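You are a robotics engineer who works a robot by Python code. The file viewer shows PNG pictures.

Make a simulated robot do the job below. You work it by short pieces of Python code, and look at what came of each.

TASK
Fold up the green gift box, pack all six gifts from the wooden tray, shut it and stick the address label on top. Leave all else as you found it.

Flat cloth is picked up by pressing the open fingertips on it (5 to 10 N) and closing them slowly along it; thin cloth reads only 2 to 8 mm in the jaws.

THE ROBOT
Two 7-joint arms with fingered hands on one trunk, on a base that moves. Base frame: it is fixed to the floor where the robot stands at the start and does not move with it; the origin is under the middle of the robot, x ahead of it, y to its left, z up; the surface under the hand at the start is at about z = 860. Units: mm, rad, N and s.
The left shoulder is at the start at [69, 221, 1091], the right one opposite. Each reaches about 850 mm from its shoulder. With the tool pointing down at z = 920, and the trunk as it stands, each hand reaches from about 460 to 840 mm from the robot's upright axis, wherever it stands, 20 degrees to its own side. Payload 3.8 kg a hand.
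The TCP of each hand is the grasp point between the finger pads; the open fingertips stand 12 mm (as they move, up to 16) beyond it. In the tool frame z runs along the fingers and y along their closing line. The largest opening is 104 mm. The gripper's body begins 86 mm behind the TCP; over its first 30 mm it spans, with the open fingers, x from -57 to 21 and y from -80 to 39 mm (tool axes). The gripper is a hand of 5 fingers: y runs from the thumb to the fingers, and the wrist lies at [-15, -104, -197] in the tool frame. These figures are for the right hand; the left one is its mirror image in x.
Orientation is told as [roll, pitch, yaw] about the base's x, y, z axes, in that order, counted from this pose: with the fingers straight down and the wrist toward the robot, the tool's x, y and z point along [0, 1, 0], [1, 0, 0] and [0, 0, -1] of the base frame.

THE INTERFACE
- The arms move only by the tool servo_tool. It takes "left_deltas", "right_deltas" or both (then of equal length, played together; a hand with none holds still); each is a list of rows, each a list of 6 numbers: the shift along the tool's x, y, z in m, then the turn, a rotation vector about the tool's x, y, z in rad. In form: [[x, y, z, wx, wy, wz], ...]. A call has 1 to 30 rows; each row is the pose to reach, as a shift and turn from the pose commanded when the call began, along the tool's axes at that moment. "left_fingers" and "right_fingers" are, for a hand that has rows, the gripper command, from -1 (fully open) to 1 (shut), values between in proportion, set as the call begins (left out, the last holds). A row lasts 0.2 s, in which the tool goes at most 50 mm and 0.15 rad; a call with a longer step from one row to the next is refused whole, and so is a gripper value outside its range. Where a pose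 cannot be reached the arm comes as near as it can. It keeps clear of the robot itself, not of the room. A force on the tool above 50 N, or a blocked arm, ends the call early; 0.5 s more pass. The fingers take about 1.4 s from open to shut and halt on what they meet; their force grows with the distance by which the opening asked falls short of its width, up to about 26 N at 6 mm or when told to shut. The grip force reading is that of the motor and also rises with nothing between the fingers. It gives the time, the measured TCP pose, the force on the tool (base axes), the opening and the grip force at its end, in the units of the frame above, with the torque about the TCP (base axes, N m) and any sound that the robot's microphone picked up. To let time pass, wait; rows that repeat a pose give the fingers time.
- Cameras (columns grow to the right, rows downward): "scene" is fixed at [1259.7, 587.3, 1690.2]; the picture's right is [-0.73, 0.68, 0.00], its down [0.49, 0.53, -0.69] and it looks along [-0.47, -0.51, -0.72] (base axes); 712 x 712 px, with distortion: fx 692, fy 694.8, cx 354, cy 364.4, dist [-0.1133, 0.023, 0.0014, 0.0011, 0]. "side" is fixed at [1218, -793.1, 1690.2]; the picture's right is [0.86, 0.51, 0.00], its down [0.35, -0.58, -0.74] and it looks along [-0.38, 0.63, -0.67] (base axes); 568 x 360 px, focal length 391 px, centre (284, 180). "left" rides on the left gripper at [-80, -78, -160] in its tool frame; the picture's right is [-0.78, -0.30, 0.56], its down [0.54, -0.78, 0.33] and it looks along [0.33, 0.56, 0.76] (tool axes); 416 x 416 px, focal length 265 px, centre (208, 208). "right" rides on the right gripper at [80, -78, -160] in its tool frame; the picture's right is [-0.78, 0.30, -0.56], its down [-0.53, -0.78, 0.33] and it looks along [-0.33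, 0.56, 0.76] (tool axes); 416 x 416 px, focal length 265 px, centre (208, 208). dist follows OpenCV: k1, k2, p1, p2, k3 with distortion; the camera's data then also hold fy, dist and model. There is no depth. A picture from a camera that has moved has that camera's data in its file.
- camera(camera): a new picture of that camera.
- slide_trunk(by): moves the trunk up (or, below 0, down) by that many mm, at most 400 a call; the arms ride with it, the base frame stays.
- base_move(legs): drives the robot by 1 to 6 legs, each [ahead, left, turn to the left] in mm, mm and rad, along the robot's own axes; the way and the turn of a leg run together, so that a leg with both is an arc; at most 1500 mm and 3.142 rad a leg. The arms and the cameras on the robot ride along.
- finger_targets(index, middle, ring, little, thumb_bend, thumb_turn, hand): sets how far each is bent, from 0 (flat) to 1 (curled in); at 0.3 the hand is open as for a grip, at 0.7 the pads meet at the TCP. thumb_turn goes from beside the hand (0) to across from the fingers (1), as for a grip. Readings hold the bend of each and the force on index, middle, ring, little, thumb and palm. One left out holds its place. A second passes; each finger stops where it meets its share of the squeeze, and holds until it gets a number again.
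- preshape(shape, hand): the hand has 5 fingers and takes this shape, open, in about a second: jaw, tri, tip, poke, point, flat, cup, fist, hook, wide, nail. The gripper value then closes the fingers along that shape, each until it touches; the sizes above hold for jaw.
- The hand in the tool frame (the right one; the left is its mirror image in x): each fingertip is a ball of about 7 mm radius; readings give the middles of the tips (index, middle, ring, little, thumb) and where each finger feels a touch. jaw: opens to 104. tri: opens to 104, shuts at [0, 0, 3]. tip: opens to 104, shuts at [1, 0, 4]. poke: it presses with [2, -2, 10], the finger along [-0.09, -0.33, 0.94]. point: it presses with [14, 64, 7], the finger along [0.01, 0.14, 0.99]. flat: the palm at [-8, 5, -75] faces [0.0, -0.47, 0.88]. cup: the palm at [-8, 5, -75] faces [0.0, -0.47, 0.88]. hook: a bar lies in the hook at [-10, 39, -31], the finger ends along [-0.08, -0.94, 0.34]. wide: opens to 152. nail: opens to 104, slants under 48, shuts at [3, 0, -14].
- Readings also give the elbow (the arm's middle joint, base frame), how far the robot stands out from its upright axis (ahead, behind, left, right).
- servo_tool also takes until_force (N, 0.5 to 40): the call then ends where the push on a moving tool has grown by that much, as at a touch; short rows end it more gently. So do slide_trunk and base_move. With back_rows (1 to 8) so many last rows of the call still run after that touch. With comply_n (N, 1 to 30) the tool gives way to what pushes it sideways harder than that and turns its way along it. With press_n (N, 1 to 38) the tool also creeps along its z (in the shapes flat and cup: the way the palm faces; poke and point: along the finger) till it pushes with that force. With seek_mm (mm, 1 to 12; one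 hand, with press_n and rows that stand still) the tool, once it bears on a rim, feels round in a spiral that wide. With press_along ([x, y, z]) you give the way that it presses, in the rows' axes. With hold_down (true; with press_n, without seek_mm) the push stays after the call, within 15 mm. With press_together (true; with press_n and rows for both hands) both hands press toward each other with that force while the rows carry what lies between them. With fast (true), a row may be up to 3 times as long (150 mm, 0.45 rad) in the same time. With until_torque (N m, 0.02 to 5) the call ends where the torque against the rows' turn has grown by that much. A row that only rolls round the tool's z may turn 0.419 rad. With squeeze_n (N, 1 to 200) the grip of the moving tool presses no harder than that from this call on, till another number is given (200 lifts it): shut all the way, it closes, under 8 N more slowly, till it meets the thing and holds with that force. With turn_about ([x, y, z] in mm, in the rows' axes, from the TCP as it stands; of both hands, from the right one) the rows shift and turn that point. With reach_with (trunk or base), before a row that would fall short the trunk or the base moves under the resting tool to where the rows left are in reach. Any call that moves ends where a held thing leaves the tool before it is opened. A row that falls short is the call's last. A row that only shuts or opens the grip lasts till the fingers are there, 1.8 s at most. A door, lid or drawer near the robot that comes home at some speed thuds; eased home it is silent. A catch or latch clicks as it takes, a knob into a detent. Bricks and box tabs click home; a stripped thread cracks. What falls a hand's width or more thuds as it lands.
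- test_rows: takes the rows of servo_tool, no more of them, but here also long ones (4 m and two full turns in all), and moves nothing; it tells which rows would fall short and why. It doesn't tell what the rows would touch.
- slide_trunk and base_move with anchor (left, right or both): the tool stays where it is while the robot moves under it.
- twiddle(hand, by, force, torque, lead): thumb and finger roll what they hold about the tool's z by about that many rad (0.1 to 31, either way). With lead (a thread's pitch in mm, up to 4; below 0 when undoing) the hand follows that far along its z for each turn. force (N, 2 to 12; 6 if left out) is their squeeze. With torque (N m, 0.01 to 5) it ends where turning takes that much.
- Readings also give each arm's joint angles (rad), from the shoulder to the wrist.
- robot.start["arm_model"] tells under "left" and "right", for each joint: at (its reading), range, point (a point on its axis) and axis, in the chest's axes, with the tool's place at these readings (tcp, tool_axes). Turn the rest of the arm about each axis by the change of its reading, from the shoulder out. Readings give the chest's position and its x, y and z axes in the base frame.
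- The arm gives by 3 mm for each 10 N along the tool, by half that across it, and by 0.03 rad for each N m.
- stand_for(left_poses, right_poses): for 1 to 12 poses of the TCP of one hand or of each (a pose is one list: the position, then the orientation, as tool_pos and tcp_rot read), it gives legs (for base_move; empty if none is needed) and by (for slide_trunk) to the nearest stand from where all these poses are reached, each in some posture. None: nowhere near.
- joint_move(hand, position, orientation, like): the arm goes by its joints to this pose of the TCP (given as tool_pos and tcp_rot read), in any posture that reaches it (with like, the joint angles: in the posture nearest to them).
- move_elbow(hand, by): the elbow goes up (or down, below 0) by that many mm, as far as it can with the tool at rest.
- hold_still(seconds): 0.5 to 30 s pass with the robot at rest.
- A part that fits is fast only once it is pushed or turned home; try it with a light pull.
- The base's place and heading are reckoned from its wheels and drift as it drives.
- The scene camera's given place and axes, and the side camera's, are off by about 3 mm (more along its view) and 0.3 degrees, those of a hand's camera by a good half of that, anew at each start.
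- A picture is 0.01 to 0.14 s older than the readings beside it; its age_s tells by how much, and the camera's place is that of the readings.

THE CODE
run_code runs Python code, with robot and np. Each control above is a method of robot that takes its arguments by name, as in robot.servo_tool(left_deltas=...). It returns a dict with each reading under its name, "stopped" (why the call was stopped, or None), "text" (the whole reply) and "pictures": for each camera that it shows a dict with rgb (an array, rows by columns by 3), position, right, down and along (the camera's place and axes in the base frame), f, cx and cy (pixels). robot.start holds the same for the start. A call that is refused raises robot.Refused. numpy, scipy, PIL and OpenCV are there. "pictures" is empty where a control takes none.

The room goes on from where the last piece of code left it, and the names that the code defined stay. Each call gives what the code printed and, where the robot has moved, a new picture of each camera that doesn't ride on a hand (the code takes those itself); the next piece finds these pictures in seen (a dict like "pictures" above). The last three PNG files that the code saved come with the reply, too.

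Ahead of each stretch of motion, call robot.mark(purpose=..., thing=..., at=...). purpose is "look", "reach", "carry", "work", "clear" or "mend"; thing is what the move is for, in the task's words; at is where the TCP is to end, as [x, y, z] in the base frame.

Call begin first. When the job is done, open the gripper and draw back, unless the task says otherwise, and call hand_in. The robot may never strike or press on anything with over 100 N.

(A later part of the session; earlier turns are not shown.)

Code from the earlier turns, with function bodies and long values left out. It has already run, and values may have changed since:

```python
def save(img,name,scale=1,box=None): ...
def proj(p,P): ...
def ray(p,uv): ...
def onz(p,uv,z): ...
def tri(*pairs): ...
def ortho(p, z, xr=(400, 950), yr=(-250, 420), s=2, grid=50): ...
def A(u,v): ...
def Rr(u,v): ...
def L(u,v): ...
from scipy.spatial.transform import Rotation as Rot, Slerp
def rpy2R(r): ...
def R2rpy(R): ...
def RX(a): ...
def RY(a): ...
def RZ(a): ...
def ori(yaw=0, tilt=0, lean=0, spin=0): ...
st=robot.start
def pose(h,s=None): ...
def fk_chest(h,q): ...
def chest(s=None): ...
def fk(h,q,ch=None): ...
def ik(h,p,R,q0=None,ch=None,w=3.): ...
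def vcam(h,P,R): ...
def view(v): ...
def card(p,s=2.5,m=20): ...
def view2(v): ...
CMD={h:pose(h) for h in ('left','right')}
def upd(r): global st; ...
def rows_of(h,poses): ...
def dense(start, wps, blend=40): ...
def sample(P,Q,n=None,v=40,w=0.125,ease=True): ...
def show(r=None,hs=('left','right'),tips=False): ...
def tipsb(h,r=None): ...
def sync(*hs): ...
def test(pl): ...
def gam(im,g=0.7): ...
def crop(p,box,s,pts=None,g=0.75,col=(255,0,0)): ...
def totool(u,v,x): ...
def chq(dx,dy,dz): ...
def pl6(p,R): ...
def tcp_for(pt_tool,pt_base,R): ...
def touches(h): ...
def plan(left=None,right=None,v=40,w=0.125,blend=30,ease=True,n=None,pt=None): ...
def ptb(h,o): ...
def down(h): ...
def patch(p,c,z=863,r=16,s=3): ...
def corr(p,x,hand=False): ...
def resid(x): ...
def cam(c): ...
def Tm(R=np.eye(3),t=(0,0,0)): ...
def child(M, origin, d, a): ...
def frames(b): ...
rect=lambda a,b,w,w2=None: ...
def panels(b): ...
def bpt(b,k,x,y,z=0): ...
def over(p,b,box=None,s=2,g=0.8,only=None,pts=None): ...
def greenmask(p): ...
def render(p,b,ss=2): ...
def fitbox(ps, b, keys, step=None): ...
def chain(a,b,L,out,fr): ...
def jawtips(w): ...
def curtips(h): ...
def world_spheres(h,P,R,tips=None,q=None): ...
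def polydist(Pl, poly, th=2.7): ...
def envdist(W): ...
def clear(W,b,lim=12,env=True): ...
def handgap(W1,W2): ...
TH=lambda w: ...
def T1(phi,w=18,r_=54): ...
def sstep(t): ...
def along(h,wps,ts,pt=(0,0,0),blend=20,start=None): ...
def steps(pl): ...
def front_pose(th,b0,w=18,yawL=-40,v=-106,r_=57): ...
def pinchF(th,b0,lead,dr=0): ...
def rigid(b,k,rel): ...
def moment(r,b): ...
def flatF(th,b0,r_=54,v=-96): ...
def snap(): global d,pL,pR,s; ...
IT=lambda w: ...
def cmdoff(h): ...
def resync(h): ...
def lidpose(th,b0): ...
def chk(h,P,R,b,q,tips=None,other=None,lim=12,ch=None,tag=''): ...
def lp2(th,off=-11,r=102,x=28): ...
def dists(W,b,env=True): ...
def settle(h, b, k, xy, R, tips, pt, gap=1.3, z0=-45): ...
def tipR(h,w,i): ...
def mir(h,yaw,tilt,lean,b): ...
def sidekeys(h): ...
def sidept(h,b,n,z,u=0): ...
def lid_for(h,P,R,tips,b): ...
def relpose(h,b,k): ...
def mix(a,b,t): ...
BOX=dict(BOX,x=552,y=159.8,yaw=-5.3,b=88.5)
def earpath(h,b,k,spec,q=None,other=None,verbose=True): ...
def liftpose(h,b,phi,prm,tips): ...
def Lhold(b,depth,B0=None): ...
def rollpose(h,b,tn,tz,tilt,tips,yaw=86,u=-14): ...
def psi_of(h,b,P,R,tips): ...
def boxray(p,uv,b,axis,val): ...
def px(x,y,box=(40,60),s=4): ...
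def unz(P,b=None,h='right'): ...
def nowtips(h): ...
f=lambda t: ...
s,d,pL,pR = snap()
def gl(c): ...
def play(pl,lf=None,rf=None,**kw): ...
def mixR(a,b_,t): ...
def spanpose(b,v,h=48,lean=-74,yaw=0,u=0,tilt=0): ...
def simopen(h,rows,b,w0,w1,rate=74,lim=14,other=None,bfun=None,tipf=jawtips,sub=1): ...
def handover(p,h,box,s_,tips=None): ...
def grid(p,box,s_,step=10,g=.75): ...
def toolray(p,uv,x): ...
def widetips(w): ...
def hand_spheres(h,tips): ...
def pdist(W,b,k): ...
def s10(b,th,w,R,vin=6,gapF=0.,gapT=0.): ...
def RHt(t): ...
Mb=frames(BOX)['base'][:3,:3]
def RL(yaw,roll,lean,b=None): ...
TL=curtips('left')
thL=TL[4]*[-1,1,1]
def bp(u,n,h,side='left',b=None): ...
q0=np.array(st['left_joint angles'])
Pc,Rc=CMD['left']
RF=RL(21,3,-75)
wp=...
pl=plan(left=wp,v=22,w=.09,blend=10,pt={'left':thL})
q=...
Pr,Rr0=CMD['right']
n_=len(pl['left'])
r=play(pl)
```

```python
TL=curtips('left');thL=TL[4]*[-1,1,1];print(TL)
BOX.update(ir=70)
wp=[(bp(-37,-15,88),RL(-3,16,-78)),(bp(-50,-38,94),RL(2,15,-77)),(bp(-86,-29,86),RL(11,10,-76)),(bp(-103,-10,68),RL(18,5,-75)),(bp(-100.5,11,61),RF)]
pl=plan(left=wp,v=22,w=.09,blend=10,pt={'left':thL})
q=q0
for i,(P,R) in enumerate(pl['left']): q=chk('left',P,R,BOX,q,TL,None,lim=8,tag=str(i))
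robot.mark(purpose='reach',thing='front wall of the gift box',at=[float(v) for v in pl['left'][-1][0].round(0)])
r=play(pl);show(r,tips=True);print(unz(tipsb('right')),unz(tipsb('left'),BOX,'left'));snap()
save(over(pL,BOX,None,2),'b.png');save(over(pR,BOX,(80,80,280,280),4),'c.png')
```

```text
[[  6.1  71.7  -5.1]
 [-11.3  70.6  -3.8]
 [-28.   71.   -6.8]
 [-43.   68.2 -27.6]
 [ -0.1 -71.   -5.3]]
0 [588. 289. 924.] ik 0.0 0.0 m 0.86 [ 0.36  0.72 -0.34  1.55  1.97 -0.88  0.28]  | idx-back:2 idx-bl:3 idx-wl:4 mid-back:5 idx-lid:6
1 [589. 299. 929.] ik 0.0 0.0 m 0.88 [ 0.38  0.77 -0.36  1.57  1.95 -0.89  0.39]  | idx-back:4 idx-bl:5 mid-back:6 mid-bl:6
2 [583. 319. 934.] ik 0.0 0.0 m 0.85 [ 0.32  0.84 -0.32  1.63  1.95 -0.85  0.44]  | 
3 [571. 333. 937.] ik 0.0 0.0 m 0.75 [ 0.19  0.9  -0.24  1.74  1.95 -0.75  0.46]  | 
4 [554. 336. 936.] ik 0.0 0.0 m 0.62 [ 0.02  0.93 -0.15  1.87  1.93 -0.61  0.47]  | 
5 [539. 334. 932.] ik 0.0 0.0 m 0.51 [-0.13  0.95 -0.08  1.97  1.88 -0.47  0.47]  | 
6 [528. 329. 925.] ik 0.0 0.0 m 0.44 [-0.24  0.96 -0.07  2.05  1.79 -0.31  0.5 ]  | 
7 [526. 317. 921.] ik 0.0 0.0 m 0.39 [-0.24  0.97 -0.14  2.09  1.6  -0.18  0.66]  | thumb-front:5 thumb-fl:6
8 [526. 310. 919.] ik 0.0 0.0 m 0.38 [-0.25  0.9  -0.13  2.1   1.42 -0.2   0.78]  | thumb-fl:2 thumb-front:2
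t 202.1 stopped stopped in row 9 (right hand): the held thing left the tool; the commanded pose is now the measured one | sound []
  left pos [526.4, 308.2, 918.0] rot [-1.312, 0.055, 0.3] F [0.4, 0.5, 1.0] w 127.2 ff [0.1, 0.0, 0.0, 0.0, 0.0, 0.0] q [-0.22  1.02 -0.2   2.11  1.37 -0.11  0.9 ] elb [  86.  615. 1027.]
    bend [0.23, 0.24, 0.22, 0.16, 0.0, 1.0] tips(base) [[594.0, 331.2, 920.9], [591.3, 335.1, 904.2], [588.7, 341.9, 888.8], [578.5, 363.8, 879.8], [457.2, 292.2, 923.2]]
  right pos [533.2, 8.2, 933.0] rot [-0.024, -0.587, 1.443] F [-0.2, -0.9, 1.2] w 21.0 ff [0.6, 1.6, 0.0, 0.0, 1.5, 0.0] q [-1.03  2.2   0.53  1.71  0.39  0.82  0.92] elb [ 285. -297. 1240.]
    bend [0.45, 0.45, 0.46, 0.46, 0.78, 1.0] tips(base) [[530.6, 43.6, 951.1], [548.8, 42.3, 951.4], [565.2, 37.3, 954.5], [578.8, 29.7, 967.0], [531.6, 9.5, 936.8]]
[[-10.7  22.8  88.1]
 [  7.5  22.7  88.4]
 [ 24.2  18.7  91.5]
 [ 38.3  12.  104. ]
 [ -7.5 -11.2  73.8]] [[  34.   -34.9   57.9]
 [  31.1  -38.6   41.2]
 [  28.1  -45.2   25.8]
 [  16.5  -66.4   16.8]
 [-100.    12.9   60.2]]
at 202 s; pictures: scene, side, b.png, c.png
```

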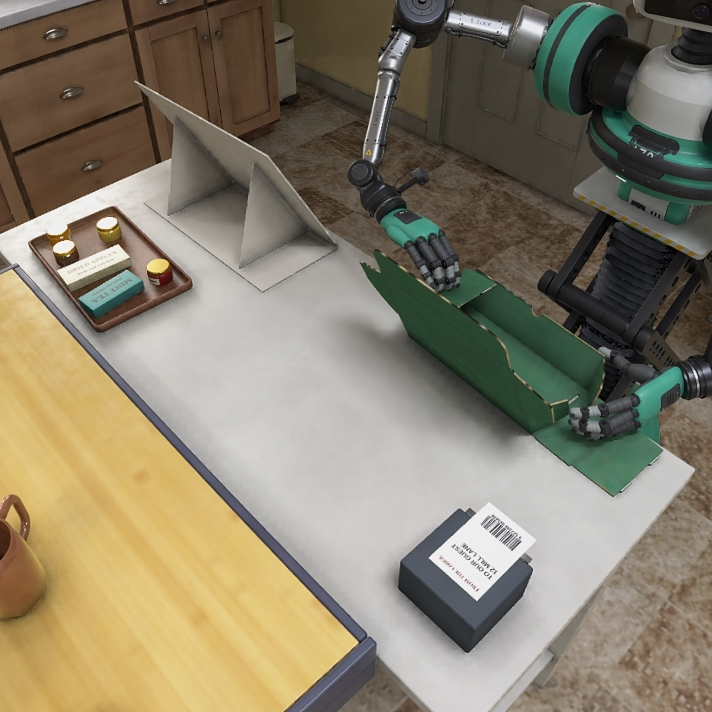

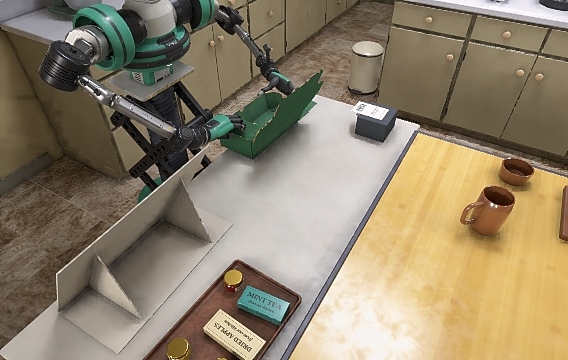

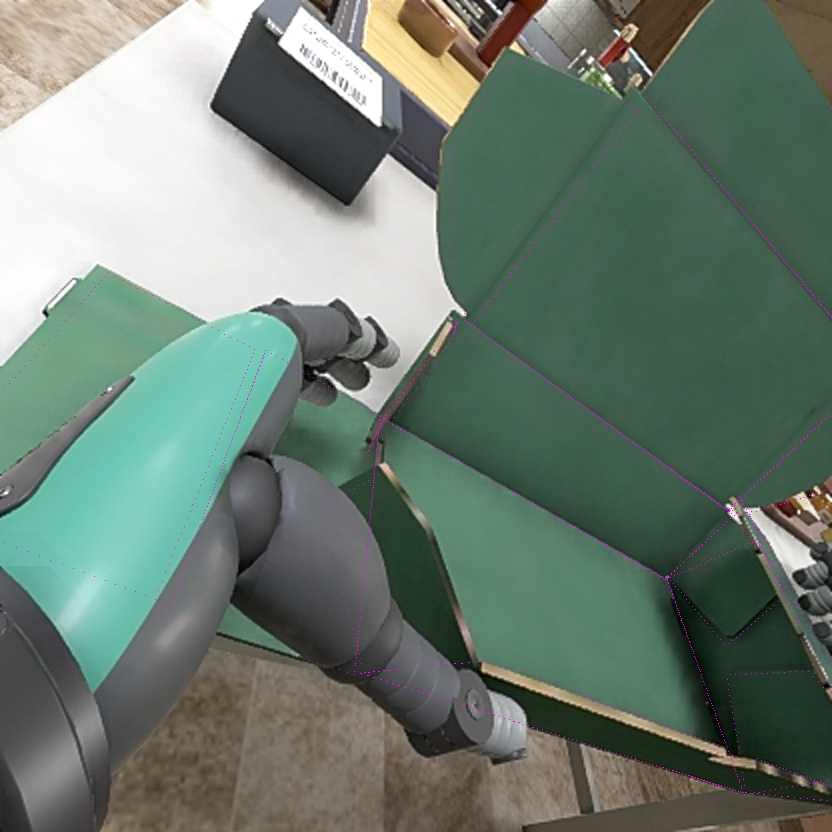

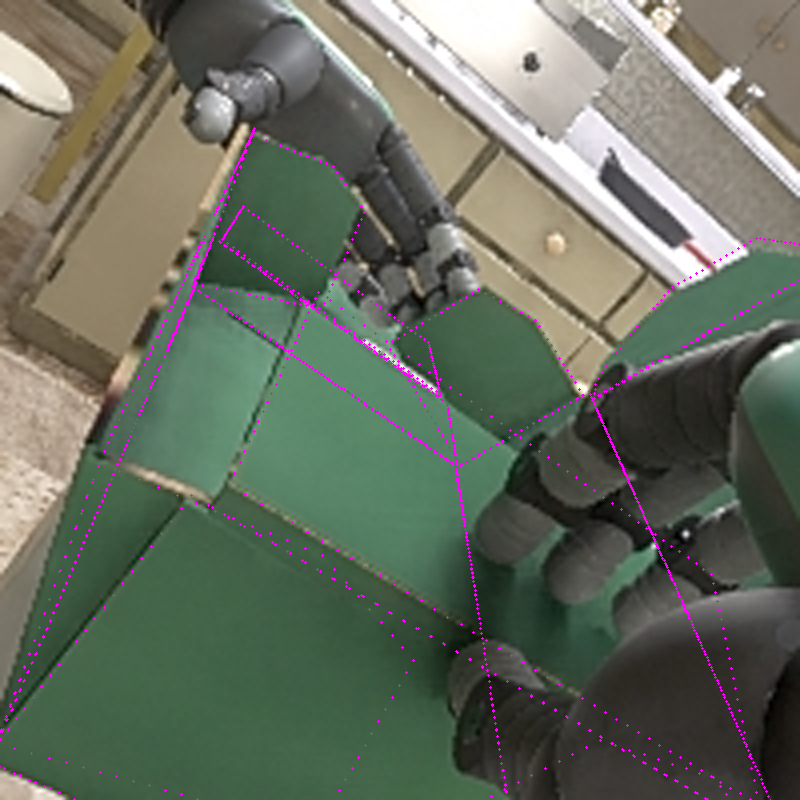

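```python
print(resync('left'),resync('right'))
Pr,Rr0=CMD['right'];TL=curtips('left');thL=TL[4]*[-1,1,1]
tgt=(tcp_for(thL,bp(-79.5,11,62),RF),RF)
L_=along('left',[tgt],[0,.05,.2,.45,.7,.92,1,1])
R_=[(Pr+Mb@[0,.5*k,-10.5*k],Rr0) for k in (.4,.8,1,1,1,1,1,1)]
robot.mark(purpose='work',thing='front wall of the gift box (stand it upright)',at=[float(v) for v in tgt[0].round(0)])
r=play({'left':L_,'right':R_});show(r,tips=True);print(unz(tipsb('right')),unz(tipsb('left'),BOX,'left'));snap()
B2=fitbox([s,pL,pR],dict(BOX,f=88,b=68),['x','y','yaw','f','b'])
save(over(pL,B2,None,2),'b.png');save(over(pR,B2,(80,80,280,280),4),'c.png')
```

```text
[0.1 1.8 0.4] [-0.6  0.3 -0.2]
t 203.4 stopped stopped in row 4 (right hand): the held thing left the tool; the commanded pose is now the measured one | sound []
  left pos [527.1, 310.9, 919.9] rot [-1.312, 0.055, 0.3] F [0.0, 0.0, 0.3] w 127.2 ff [0.0, 0.1, 0.0, 0.0, 0.1, 0.0] q [-0.21  1.02 -0.2   2.1   1.37 -0.11  0.91] elb [  88.  617. 1030.]
    bend [0.23, 0.24, 0.22, 0.16, 0.0, 1.0] tips(base) [[594.7, 333.9, 922.8], [592.0, 337.8, 906.1], [589.4, 344.6, 890.7], [579.2, 366.5, 881.7], [457.9, 294.9, 925.1]]
  right pos [533.2, 8.2, 929.7] rot [-0.029, -0.608, 1.448] F [-0.3, -1.6, 4.3] w 18.9 ff [1.7, 2.4, 0.1, 0.1, 0.8, 0.0] q [-1.04  2.22  0.5   1.7   0.45  0.85  0.86] elb [ 291. -294. 1246.]
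    bend [0.46, 0.45, 0.46, 0.46, 0.78, 1.0] tips(base) [[531.1, 41.6, 947.5], [547.9, 41.2, 951.0], [565.0, 36.9, 952.0], [578.5, 29.1, 964.5], [531.6, 11.3, 934.6]]
[[-10.1  20.8  84.5]
 [  6.8  21.5  88. ]
 [ 24.   18.3  89. ]
 [ 38.1  11.3 101.5]
 [ -7.6  -9.4  71.6]] [[ 34.5 -37.6  59.8]
 [ 31.6 -41.4  43.1]
 [ 28.6 -47.9  27.7]
 [ 17.  -69.1  18.7]
 [-99.4  10.2  62.1]]
{'x': 547.0, 'y': 162.8, 'yaw': -3.6, 'f': 76.4, 'b': 67.5} 14073
at 203 s; pictures: scene, side, b.png, c.png
```

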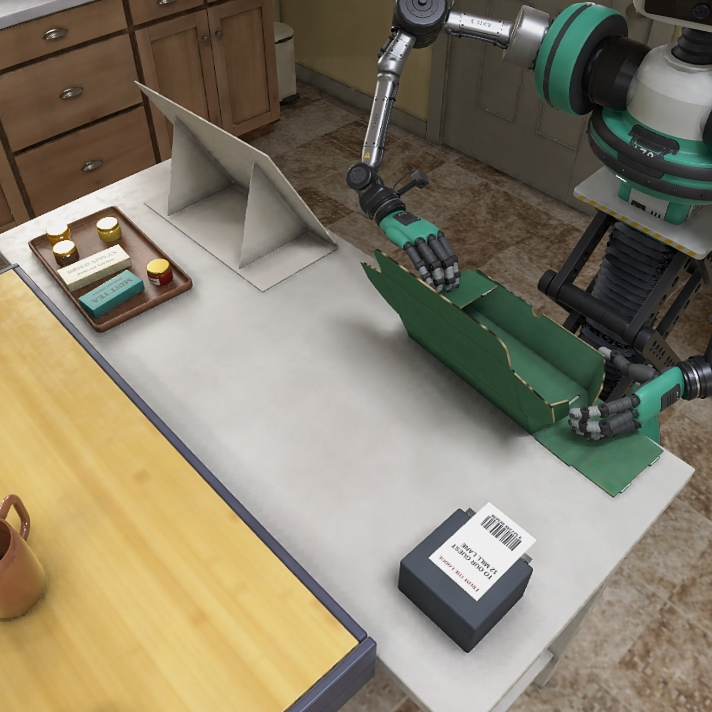

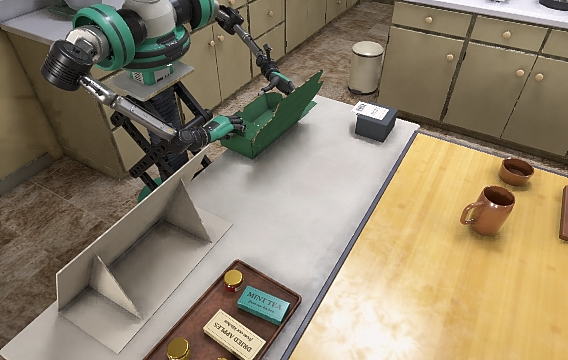

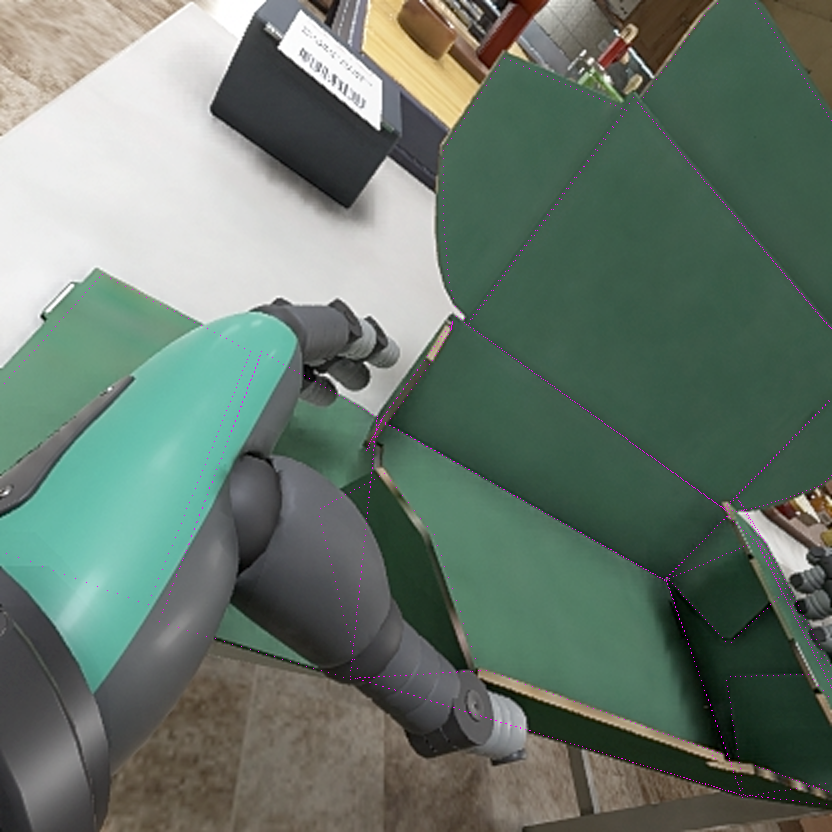

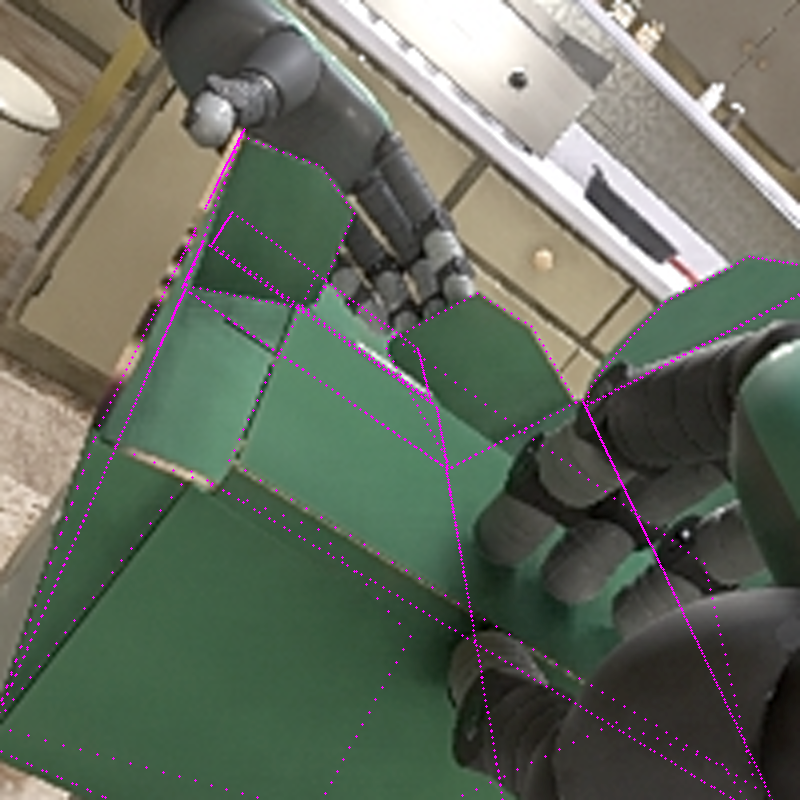

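```python
print(resync('left'),resync('right'))
BOX.update(x=547.5,y=161.3,yaw=-3.6,f=76.5,b=67.5);Mb=frames(BOX)['base'][:3,:3]
Pr,Rr0=CMD['right']
robot.mark(purpose='work',thing='right side wall of the gift box (hold it)',at=[float(v) for v in (Pr+[0,0,-7]).round(0)])
r=upd(robot.finger_targets(hand='right',index=.49,middle=.49,ring=.49));show(r,hs=('right',),tips=True);print(unz(tipsb('right')));touches('right');print(r['right_fingertips'])
```

```text
[ 1.6 -0.5 -0.5] [-0.2  0.8 -1.5]
t 204.3 stopped None | sound []
  right pos [533.1, 8.4, 933.3] rot [-0.032, -0.613, 1.448] F [0.0, -0.7, 9.9] w 11.0 ff [5.1, 6.5, 0.1, 0.1, 5.5, 0.0] q [-1.04  2.22  0.51  1.7   0.45  0.86  0.86] elb [ 286. -294. 1246.]
    bend [0.52, 0.49, 0.49, 0.46, 0.79, 1.0] tips(base) [[530.8, 36.7, 947.1], [548.6, 37.2, 948.7], [563.9, 33.6, 954.0], [578.4, 29.0, 968.3], [530.6, 11.0, 940.3]]
[[ -8.8  14.1  84.1]
 [  8.9  15.7  85.7]
 [ 24.4  13.   91. ]
 [ 39.1   9.4 105.3]
 [ -7.5 -11.5  77.3]]
touch raw [[8.8, 32.2, 11.0], [-7.9, 33.5, 13.3], None, None, [5.1, 7.9, 3.7]]
  finger 0 base [528.7  42.  942.6] from tip (tool) [2.9 1.5 6.5] d 7.3
  finger 1 base [545.6  42.  941.9] from tip (tool) [ 3.8 -0.3  8. ] d 8.9
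  finger 4 base [529.2  17.6 934.7] from tip (tool) [2.4 2.  8.2] d 8.8
[[5.9, 30.7, 4.5], [-11.7, 33.8, 5.3], [-27.5, 35.4, 0.5], [-42.8, 41.4, -12.3], [2.7, 5.9, -4.5]]
at 204 s; pictures: scene, side
```

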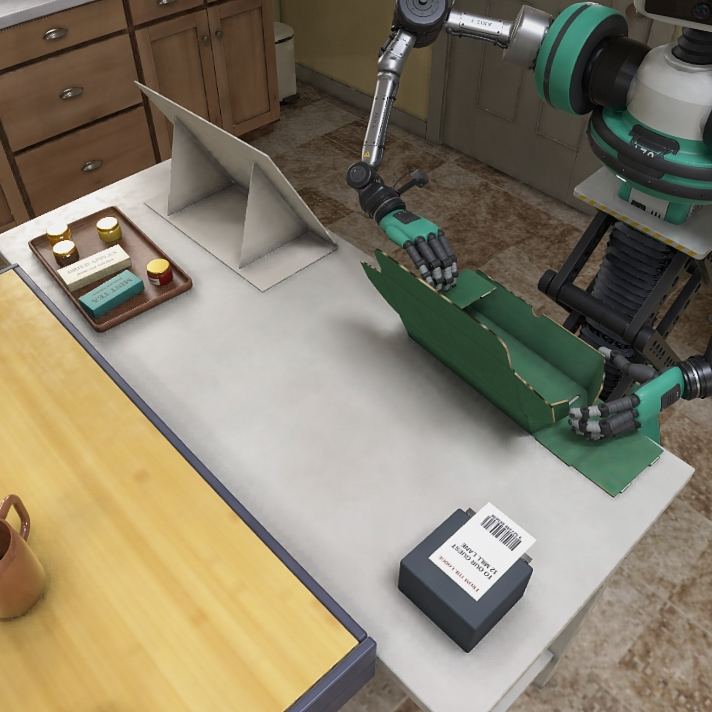

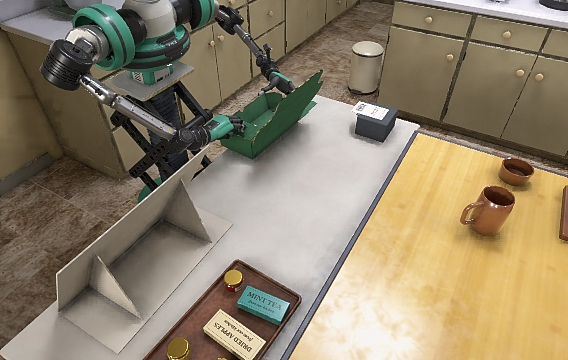

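```python
tgt=(tcp_for(thL,bp(-79.5,11,62),RF),RF)
L_=along('left',[tgt],[.15,.42,.7,.92,1,1])
robot.mark(purpose='work',thing='front wall of the gift box (stand it upright)',at=[float(v) for v in tgt[0].round(0)])
r=play({'left':L_});show(r,tips=True);print(unz(tipsb('right')),unz(tipsb('left'),BOX,'left'));snap()
B2=fitbox([s,pL,pR],dict(BOX,f=88,b=68),['x','y','yaw','f','b'])
save(over(pL,B2,None,2),'b.png');save(over(pR,B2,(80,80,280,280),4),'c.png')
```

```text
t 205.3 stopped stopped in row 3 (right hand): the held thing left the tool; the commanded pose is now the measured one | sound []
  left pos [532.7, 310.0, 920.1] rot [-1.315, 0.053, 0.301] F [-0.4, -0.5, -1.0] w 127.2 ff [0.1, 0.1, 0.0, 0.0, 0.0, 0.0] q [-0.18  1.01 -0.22  2.09  1.38 -0.11  0.9 ] elb [  93.  618. 1029.]
    bend [0.23, 0.24, 0.22, 0.16, 0.0, 1.0] tips(base) [[600.3, 333.1, 923.2], [597.6, 337.0, 906.4], [595.1, 343.7, 891.0], [584.8, 365.5, 881.9], [463.5, 293.9, 925.1]]
  right pos [534.1, 7.9, 933.8] rot [-0.032, -0.613, 1.448] F [-2.1, -0.6, 6.7] w 16.0 ff [0.0, 6.3, 0.0, 0.0, 0.1, 0.1] q [-1.03  2.22  0.51  1.7   0.45  0.85  0.86] elb [ 290. -296. 1243.]
    bend [0.48, 0.48, 0.49, 0.46, 0.79, 1.0] tips(base) [[532.5, 39.8, 951.7], [548.6, 37.5, 950.2], [564.9, 33.1, 954.5], [579.4, 28.5, 968.8], [532.9, 12.0, 939.0]]
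[[ -7.3  17.3  88.7]
 [  8.9  16.   87.2]
 [ 25.4  12.6  91.5]
 [ 40.1   9.  105.8]
 [ -5.2 -10.4  76. ]] [[ 41.9 -35.3  60.2]
 [ 39.  -39.   43.4]
 [ 36.  -45.5  28. ]
 [ 24.5 -66.7  18.9]
 [-92.1  12.4  62.1]]
{'x': 550.1, 'y': 163.0, 'yaw': -4.7, 'f': 77.5, 'b': 67.9} 15554
at 205 s; pictures: scene, side, b.png, c.png
```

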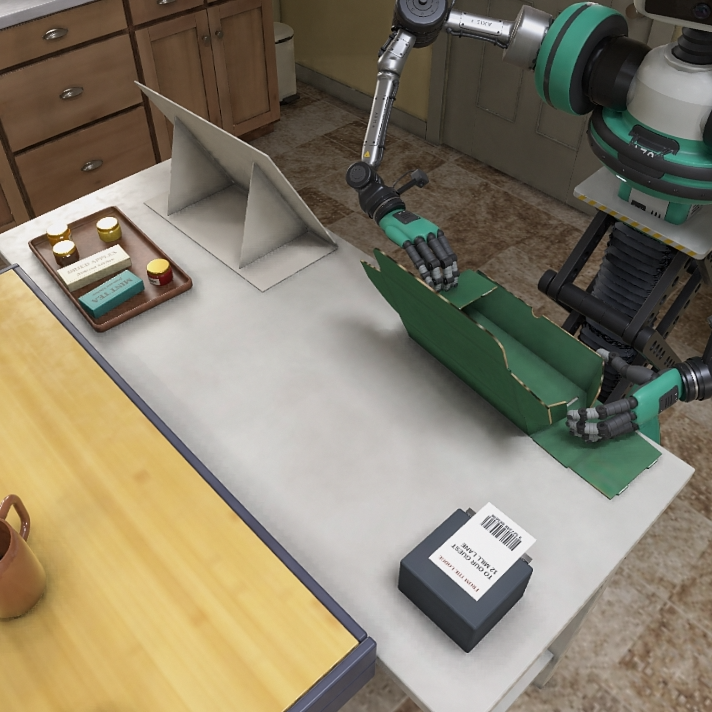

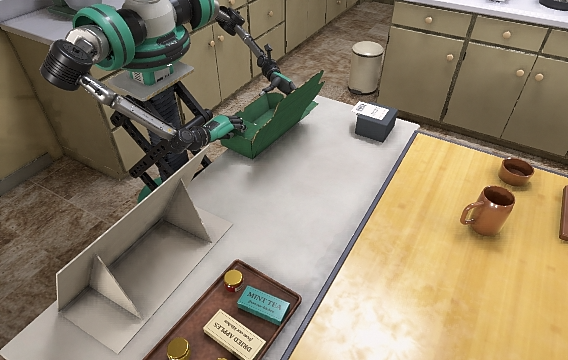

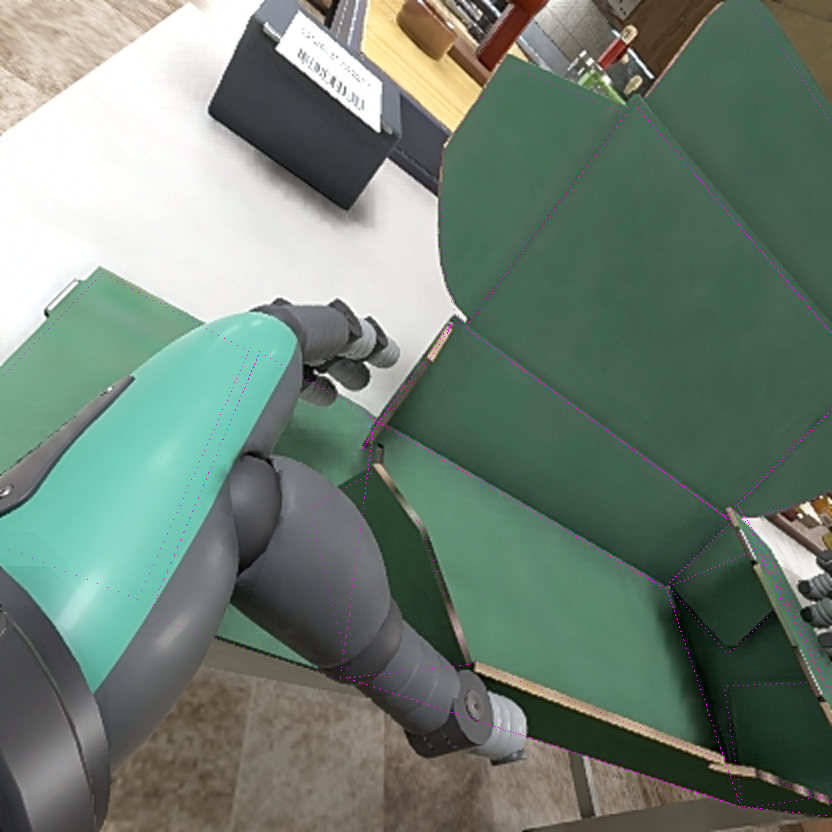

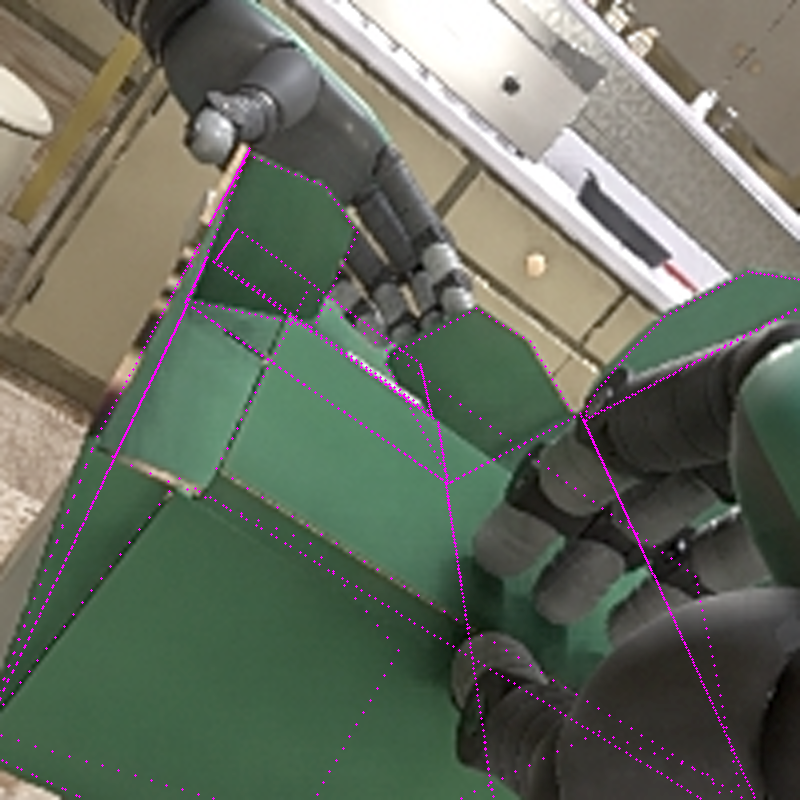

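```python
print(resync('left'),resync('right'))
BR=fitbox([pR],dict(B2),['x','y','yaw']);BL=fitbox([pL],dict(B2),['x','y','yaw','f','b']);BS=fitbox([s,d],dict(B2),['x','y','yaw','f','b'])
BOX.update(x=550.1,y=162,yaw=-4.7,f=77.5,b=67.8,ir=78);Mb=frames(BOX)['base'][:3,:3]
Pr,Rr0=CMD['right'];print(unz(Pr),(Mb.T@Rr0).round(2))
qr=np.array(st['right_joint angles'])
for t_,w_ in ((37,24),):
    Rj=mir('right',87.5,t_,0,BOX);Pj=tcp_for(jawtips(w_)[4],sidept('right',BOX,-10,63,-4),Rj)
    print(unz(jawtips(w_)@Rj.T+Pj));chk('right',Pj,Rj,BOX,qr,jawtips(w_),None,lim=10)
    print(Rr0.T@(Pj-Pr),Rot.from_matrix(Rr0.T@Rj).as_rotvec())
TL=curtips('left');thL=TL[4]*[-1,1,1];Pc,Rc=CMD['left'];c0=Pc+Rc@thL;print(unz(c0,BOX,'left'))
for roll,dz in ((8,-2),(6,-6),(4,-10)):
    R_=RL(22,roll,-75);P_=tcp_for(thL,c0+[1.5,0,dz],R_);chk('left',P_,R_,BOX,q0,TL,None,lim=12);print(unz((TL*[-1,1,1])@R_.T+P_,BOX,'left').tolist())
```

```text
[ 0.7 -0.  -0.9] [ 0.3  0.  -3.4]
{'x': 549.4, 'y': 161.7, 'yaw': -4.8} 4657
{'x': 551.6, 'y': 165.0, 'yaw': -4.9, 'f': 74.9, 'b': 69.9} 7959
{'x': 547.9, 'y': 161.8, 'yaw': -4.7, 'f': 80.8, 'b': 67.1} 2076
[[ -3.  -15.3  67.4]] [[-1.    0.03  0.06]
 [ 0.06  0.82  0.57]
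 [-0.03  0.58 -0.82]]
[[ -8.6  22.   85.7]
 [  8.4  21.5  85.3]
 [ 24.3  18.9  89.5]
 [ 39.   12.7 100.3]
 [ -4.  -10.   63. ]]
 [536.  27. 940.] ik 0.0 0.0 m 0.05 [-1.07  2.25  0.55  1.68  0.49  0.87  0.87]  | mid-ir:-3 idx-ir:-2 thumb-or:-1 ring-ir:2 thumb-sr:4 thumb-fr:9 thumb-ir:10
[ 1.29 21.7   2.94] [-0.03  0.03  0.  ]
[[-96.4  15.1  61.2]]
 [534. 310. 911.] ik 0.0 0.0 m 0.41 [-0.22  0.72 -0.05  2.07  1.33 -0.43  0.82]  | thumb-fl:-3 thumb-front:-3 lit-ol:-2 lit-il:-1 lit-sl:-1 lit-table:1 palm-il:7 ring-ol:7 palm-table:9
[[37.5, -35.1, 44.9], [33.2, -38.3, 28.4], [28.8, -44.4, 13.1], [16.1, -65.1, 4.5], [-94.9, 15.0, 59.2]]
 [535. 310. 909.] ik 0.0 0.0 m 0.42 [-0.22  0.71 -0.05  2.06  1.36 -0.41  0.75]  | thumb-front:-3 thumb-fl:-2 lit-ol:-1 lit-sl:-1 lit-il:0 lit-table:1 palm-il:6 ring-ol:7 palm-table:8
[[37.9, -35.3, 45.9], [34.1, -38.7, 29.2], [30.3, -44.9, 13.9], [17.8, -65.8, 5.2], [-94.9, 15.0, 55.2]]
 [535. 310. 908.] ik 0.0 0.0 m 0.43 [-0.22  0.75 -0.08  2.05  1.42 -0.34  0.69]  | thumb-fl:-2 thumb-front:-2 lit-ol:-1 lit-il:0 lit-sl:0 lit-table:2 palm-il:5 palm-table:7 ring-ol:8
[[38.1, -35.3, 46.8], [34.8, -39.0, 30.1], [31.5, -45.4, 14.8], [19.4, -66.4, 5.9], [-94.9, 15.0, 51.2]]
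at 205 s; pictures: scene, side
```

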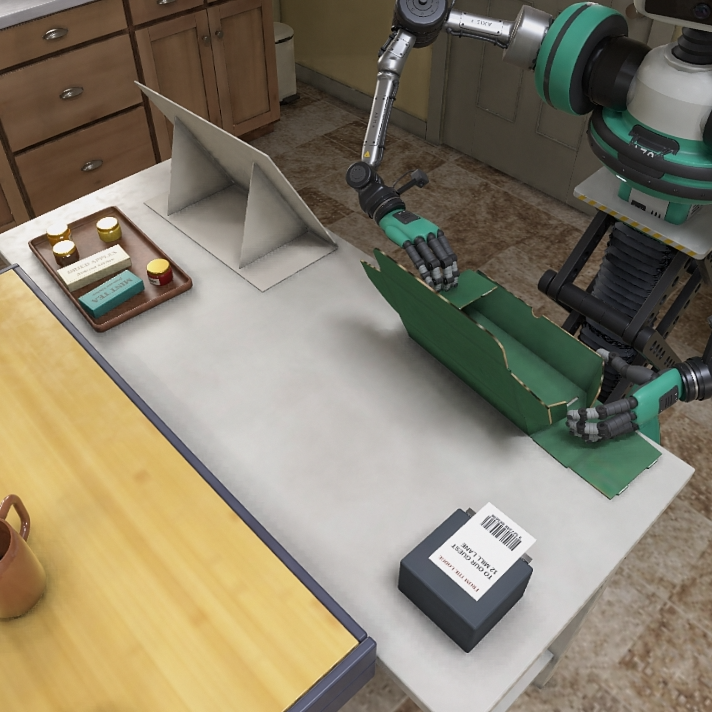

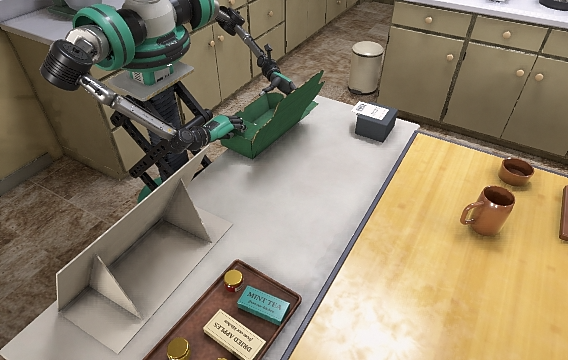

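```python
BR=dict(BOX,x=549.4,y=161.7,yaw=-4.8);BL=dict(BOX,x=551.3,y=164,yaw=-4.9,f=76.5,b=69)
w_=23;Rj=mir('right',87.5,35,0,BR);Pj=tcp_for(jawtips(w_)[4],sidept('right',BR,-10.5,61.5,-4),Rj)
print(unz(jawtips(w_)@Rj.T+Pj,BR).tolist());chk('right',Pj,Rj,BR,qr,jawtips(w_),None,lim=10)
R_=RL(22,8,-73,BL);P_=tcp_for(thL,c0+[0,0,-5.5],R_);chk('left',P_,R_,BL,q0,TL,None,lim=12);print(unz((TL*[-1,1,1])@R_.T+P_,BL,'left').tolist())
pl={'right':along('right',[(Pj,Rj)],[.33,.66,.93,1,1]),'left':along('left',[(P_,R_)],[.2,.5,.8,1,1])}
robot.mark(purpose='work',thing='right side wall and left flap of the gift box (hold them)',at=[float(v) for v in Pj.round(0)])
r=play(pl,rf=1-w_/52,squeeze_n=26);show(r,tips=True);print(unz(tipsb('right'),BR).tolist(),unz(tipsb('left'),BL,'left').tolist());touches('right');touches('left');snap()
save(over(pL,BL,None,2),'b.png');save(over(pR,BR,(80,100,280,300),4),'c.png')
```

```text
[[-8.6, 21.4, 82.5], [8.4, 21.0, 82.1], [24.3, 18.5, 86.3], [39.0, 12.6, 97.3], [-4.0, -10.5, 61.5]]
 [535.  27. 938.] ik 0.0 0.0 m 0.08 [-1.04  2.26  0.53  1.7   0.47  0.84  0.89]  | idx-ir:-6 mid-ir:-6 ring-ir:-2 thumb-or:0 thumb-sr:6 thumb-fr:9 lit-ir:10
 [533. 310. 907.] ik 0.0 0.0 m 0.41 [-0.22  0.68 -0.03  2.08  1.27 -0.5   0.83]  | lit-ol:-4 lit-sl:-3 thumb-front:-3 lit-il:-2 lit-table:-2 thumb-fl:-2 ring-ol:3 palm-il:6 ring-table:6
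[[34.6, -32.4, 41.3], [30.1, -36.1, 24.9], [25.6, -42.7, 9.9], [12.9, -63.7, 2.1], [-97.8, 17.5, 55.7]]
t 206.8 stopped None | sound []
  left pos [533.5, 311.0, 908.6] rot [-1.267, 0.135, 0.296] F [-0.2, -0.4, 4.3] w 127.2 ff [0.0, 0.0, 0.0, 3.8, 0.0, 0.0] q [-0.18  0.95 -0.18  2.08  1.26 -0.27  1.02] elb [  90.  608. 1015.]
    bend [0.23, 0.24, 0.22, 0.16, 0.0, 1.0] tips(base) [[601.3, 333.5, 905.9], [597.1, 337.7, 889.5], [593.3, 344.8, 874.6], [582.9, 367.5, 867.4], [464.9, 295.4, 919.6]]
  right pos [535.1, 25.5, 939.5] rot [0.003, -0.608, 1.44] F [-0.1, -1.1, 1.5] w 28.7 ff [1.6, 0.3, 0.1, 0.0, 1.9, 0.0] q [-1.03  2.26  0.52  1.7   0.47  0.84  0.9 ] elb [ 299. -287. 1250.]
    bend [0.57, 0.55, 0.58, 0.58, 0.63, 1.0] tips(base) [[531.9, 49.2, 950.5], [548.9, 47.0, 951.9], [565.9, 40.8, 952.4], [579.6, 33.6, 963.6], [533.3, 16.1, 930.3]]
[[-8.1, 25.9, 87.5], [9.1, 25.2, 88.9], [26.5, 20.4, 89.4], [40.8, 14.4, 100.6], [-3.9, -6.9, 67.3]] [[35.3, -33.6, 42.9], [30.8, -37.5, 26.5], [26.4, -44.2, 11.6], [14.1, -66.0, 4.4], [-97.3, 16.0, 56.6]]
touch raw [[9.3, 25.4, 11.8], None, None, None, [0.9, -7.7, 5.4]]
  finger 0 base [529.4  54.1 944.3] from tip (tool) [3.  0.2 7.6] d 8.2
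  finger 4 base [533.8  22.4 930.7] from tip (tool) [0.3 5.4 3.3] d 6.3
touch raw [None, None, None, [46.1, 73.2, -25.7], None]
  finger 3 base [587.  367.4 862.8] from tip (tool) [3.5 4.5 2.5] d 6.2
at 207 s; pictures: scene, side, b.png, c.png
```

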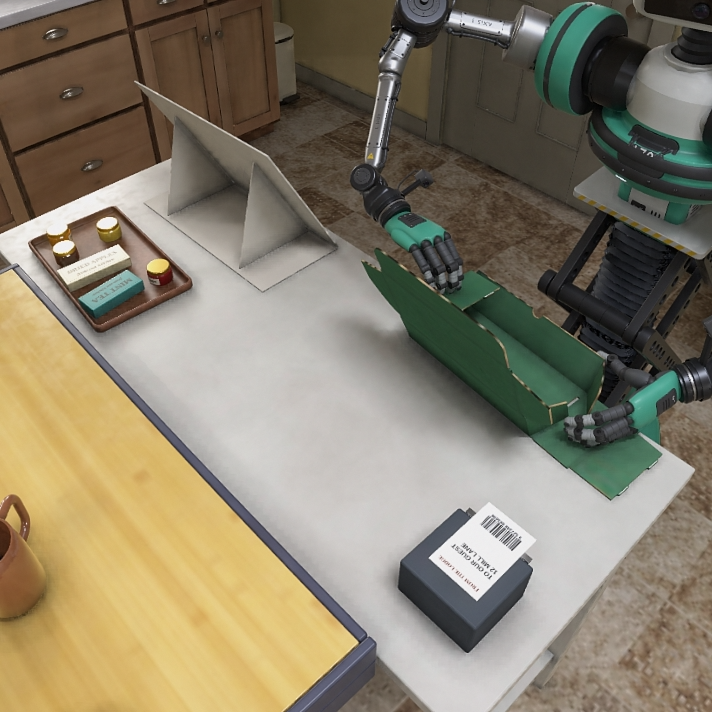

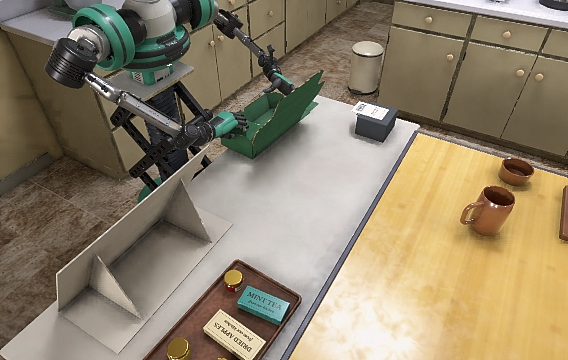

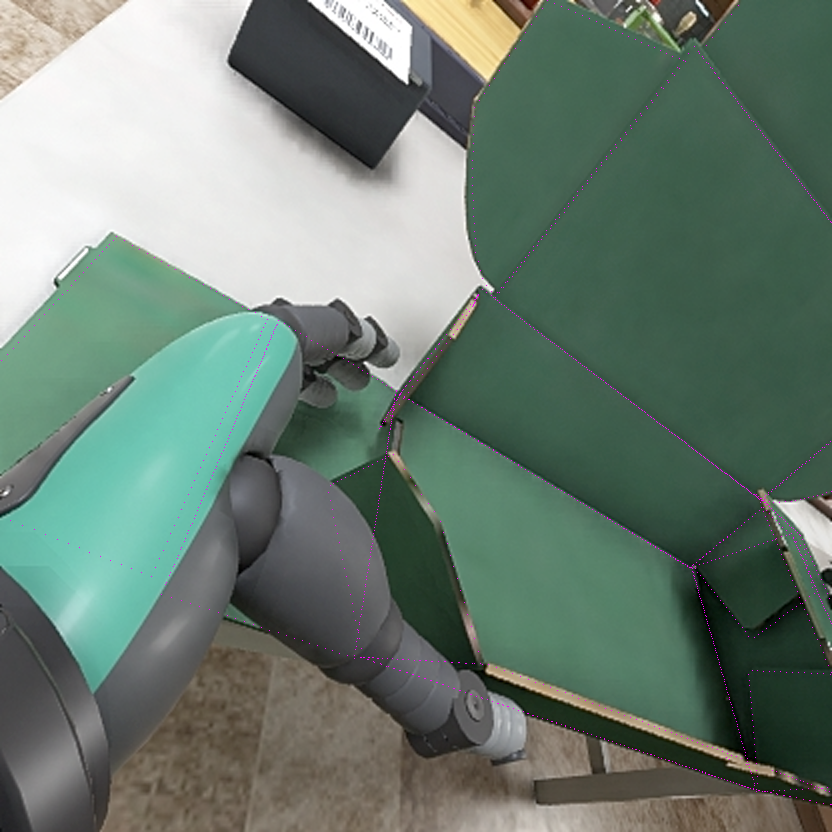

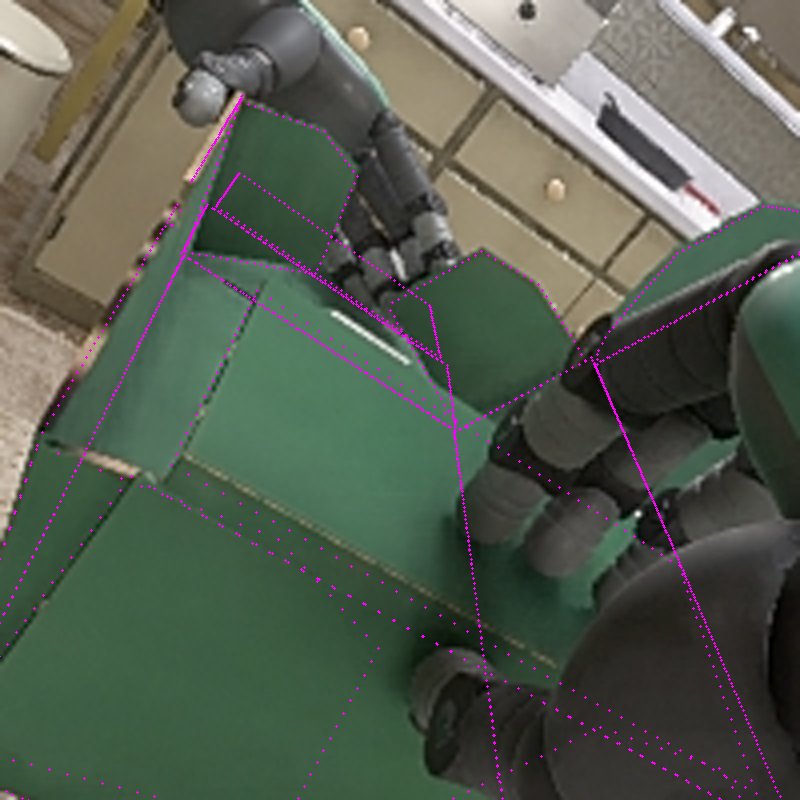

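```python
Pr,Rr0=CMD['right'];Pc,Rc=CMD['left']
pl={'right':along('right',[(Pr+Mb@[0,-1.5,-3],Rr0)],[.5,1,1,1,1]),'left':along('left',[(Pc+[0,0,-1],Rc)],[1,1,1,1,1])}
robot.mark(purpose='work',thing='front wall of the gift box (stand it upright)',at=[float(v) for v in Pc.round(0)])
r=play(pl,lf=1-99/76,squeeze_n=7.9);show(r,tips=True);print(unz(tipsb('right'),BR).tolist(),unz(tipsb('left'),BL,'left').tolist());touches('right');touches('left');snap()
BL2=fitbox([pL],dict(BL,f=86),['x','y','yaw','f','b']);BR2=fitbox([pR],dict(BR,f=86),['x','y','yaw','f','b'])
save(over(pL,BL2,None,2),'b.png');save(over(pR,BR2,(70,100,270,300),4),'c.png')
```

```text
t 208.3 stopped None | sound []
  left pos [532.9, 310.2, 908.7] rot [-1.268, 0.135, 0.296] F [-0.2, 1.7, 3.4] w 94.5 ff [0.2, 0.1, 0.0, 4.0, 1.2, 0.0] q [-0.18  0.95 -0.18  2.08  1.26 -0.27  1.02] elb [  90.  608. 1015.]
    bend [0.34, 0.34, 0.37, 0.36, 0.34, 0.97] tips(base) [[584.5, 319.3, 905.7], [582.5, 324.9, 890.1], [574.9, 331.0, 874.6], [569.6, 350.0, 869.2], [485.3, 291.5, 916.1]]
  right pos [534.7, 24.7, 936.7] rot [0.001, -0.612, 1.44] F [0.2, -3.0, 5.8] w 27.8 ff [2.1, 4.0, 0.1, 0.1, 2.4, 0.0] q [-1.04  2.26  0.52  1.7   0.47  0.85  0.89] elb [ 296. -284. 1246.]
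    bend [0.56, 0.55, 0.59, 0.59, 0.64, 1.0] tips(base) [[531.5, 48.4, 947.7], [548.6, 46.6, 948.4], [565.0, 38.5, 948.9], [578.7, 31.8, 960.9], [533.2, 15.6, 928.0]]
[[-8.4, 25.1, 84.7], [8.8, 24.7, 85.4], [25.8, 18.0, 85.9], [40.1, 12.5, 97.9], [-3.9, -7.4, 65.0]] [[19.8, -18.0, 42.7], [17.4, -23.5, 27.1], [9.2, -28.9, 11.6], [2.4, -47.4, 6.2], [-76.6, 18.1, 53.1]]
touch raw [[8.9, 25.4, 12.5], [-10.5, 24.9, 12.7], None, None, [1.4, -7.0, 4.8]]
  finger 0 base [529.5  53.6 941.1] from tip (tool) [2.6 0.2 8.3] d 8.7
  finger 1 base [548.7  50.8 940.6] from tip (tool) [ 0.4 -1.1  8.8] d 8.9
  finger 4 base [532.9  21.9 928.8] from tip (tool) [1.1 5.5 3. ] d 6.4
touch raw [None, None, None, [43.0, 57.0, -14.4], [-2.2, -46.3, 6.3]]
  finger 3 base [574.4 350.6 864.6] from tip (tool) [3.5 5.4 1.9] d 6.7
  finger 4 base [491.  290.4 915.2] from tip (tool) [-0.6  5.2  2.6] d 5.8
{'x': 549.8, 'y': 166.9, 'yaw': -5.1, 'f': 85.9, 'b': 70.2} 6754
{'x': 550.0, 'y': 162.9, 'yaw': -4.7, 'f': 90.9, 'b': 68.1} 4105
at 209 s; pictures: scene, side, b.png, c.png
```

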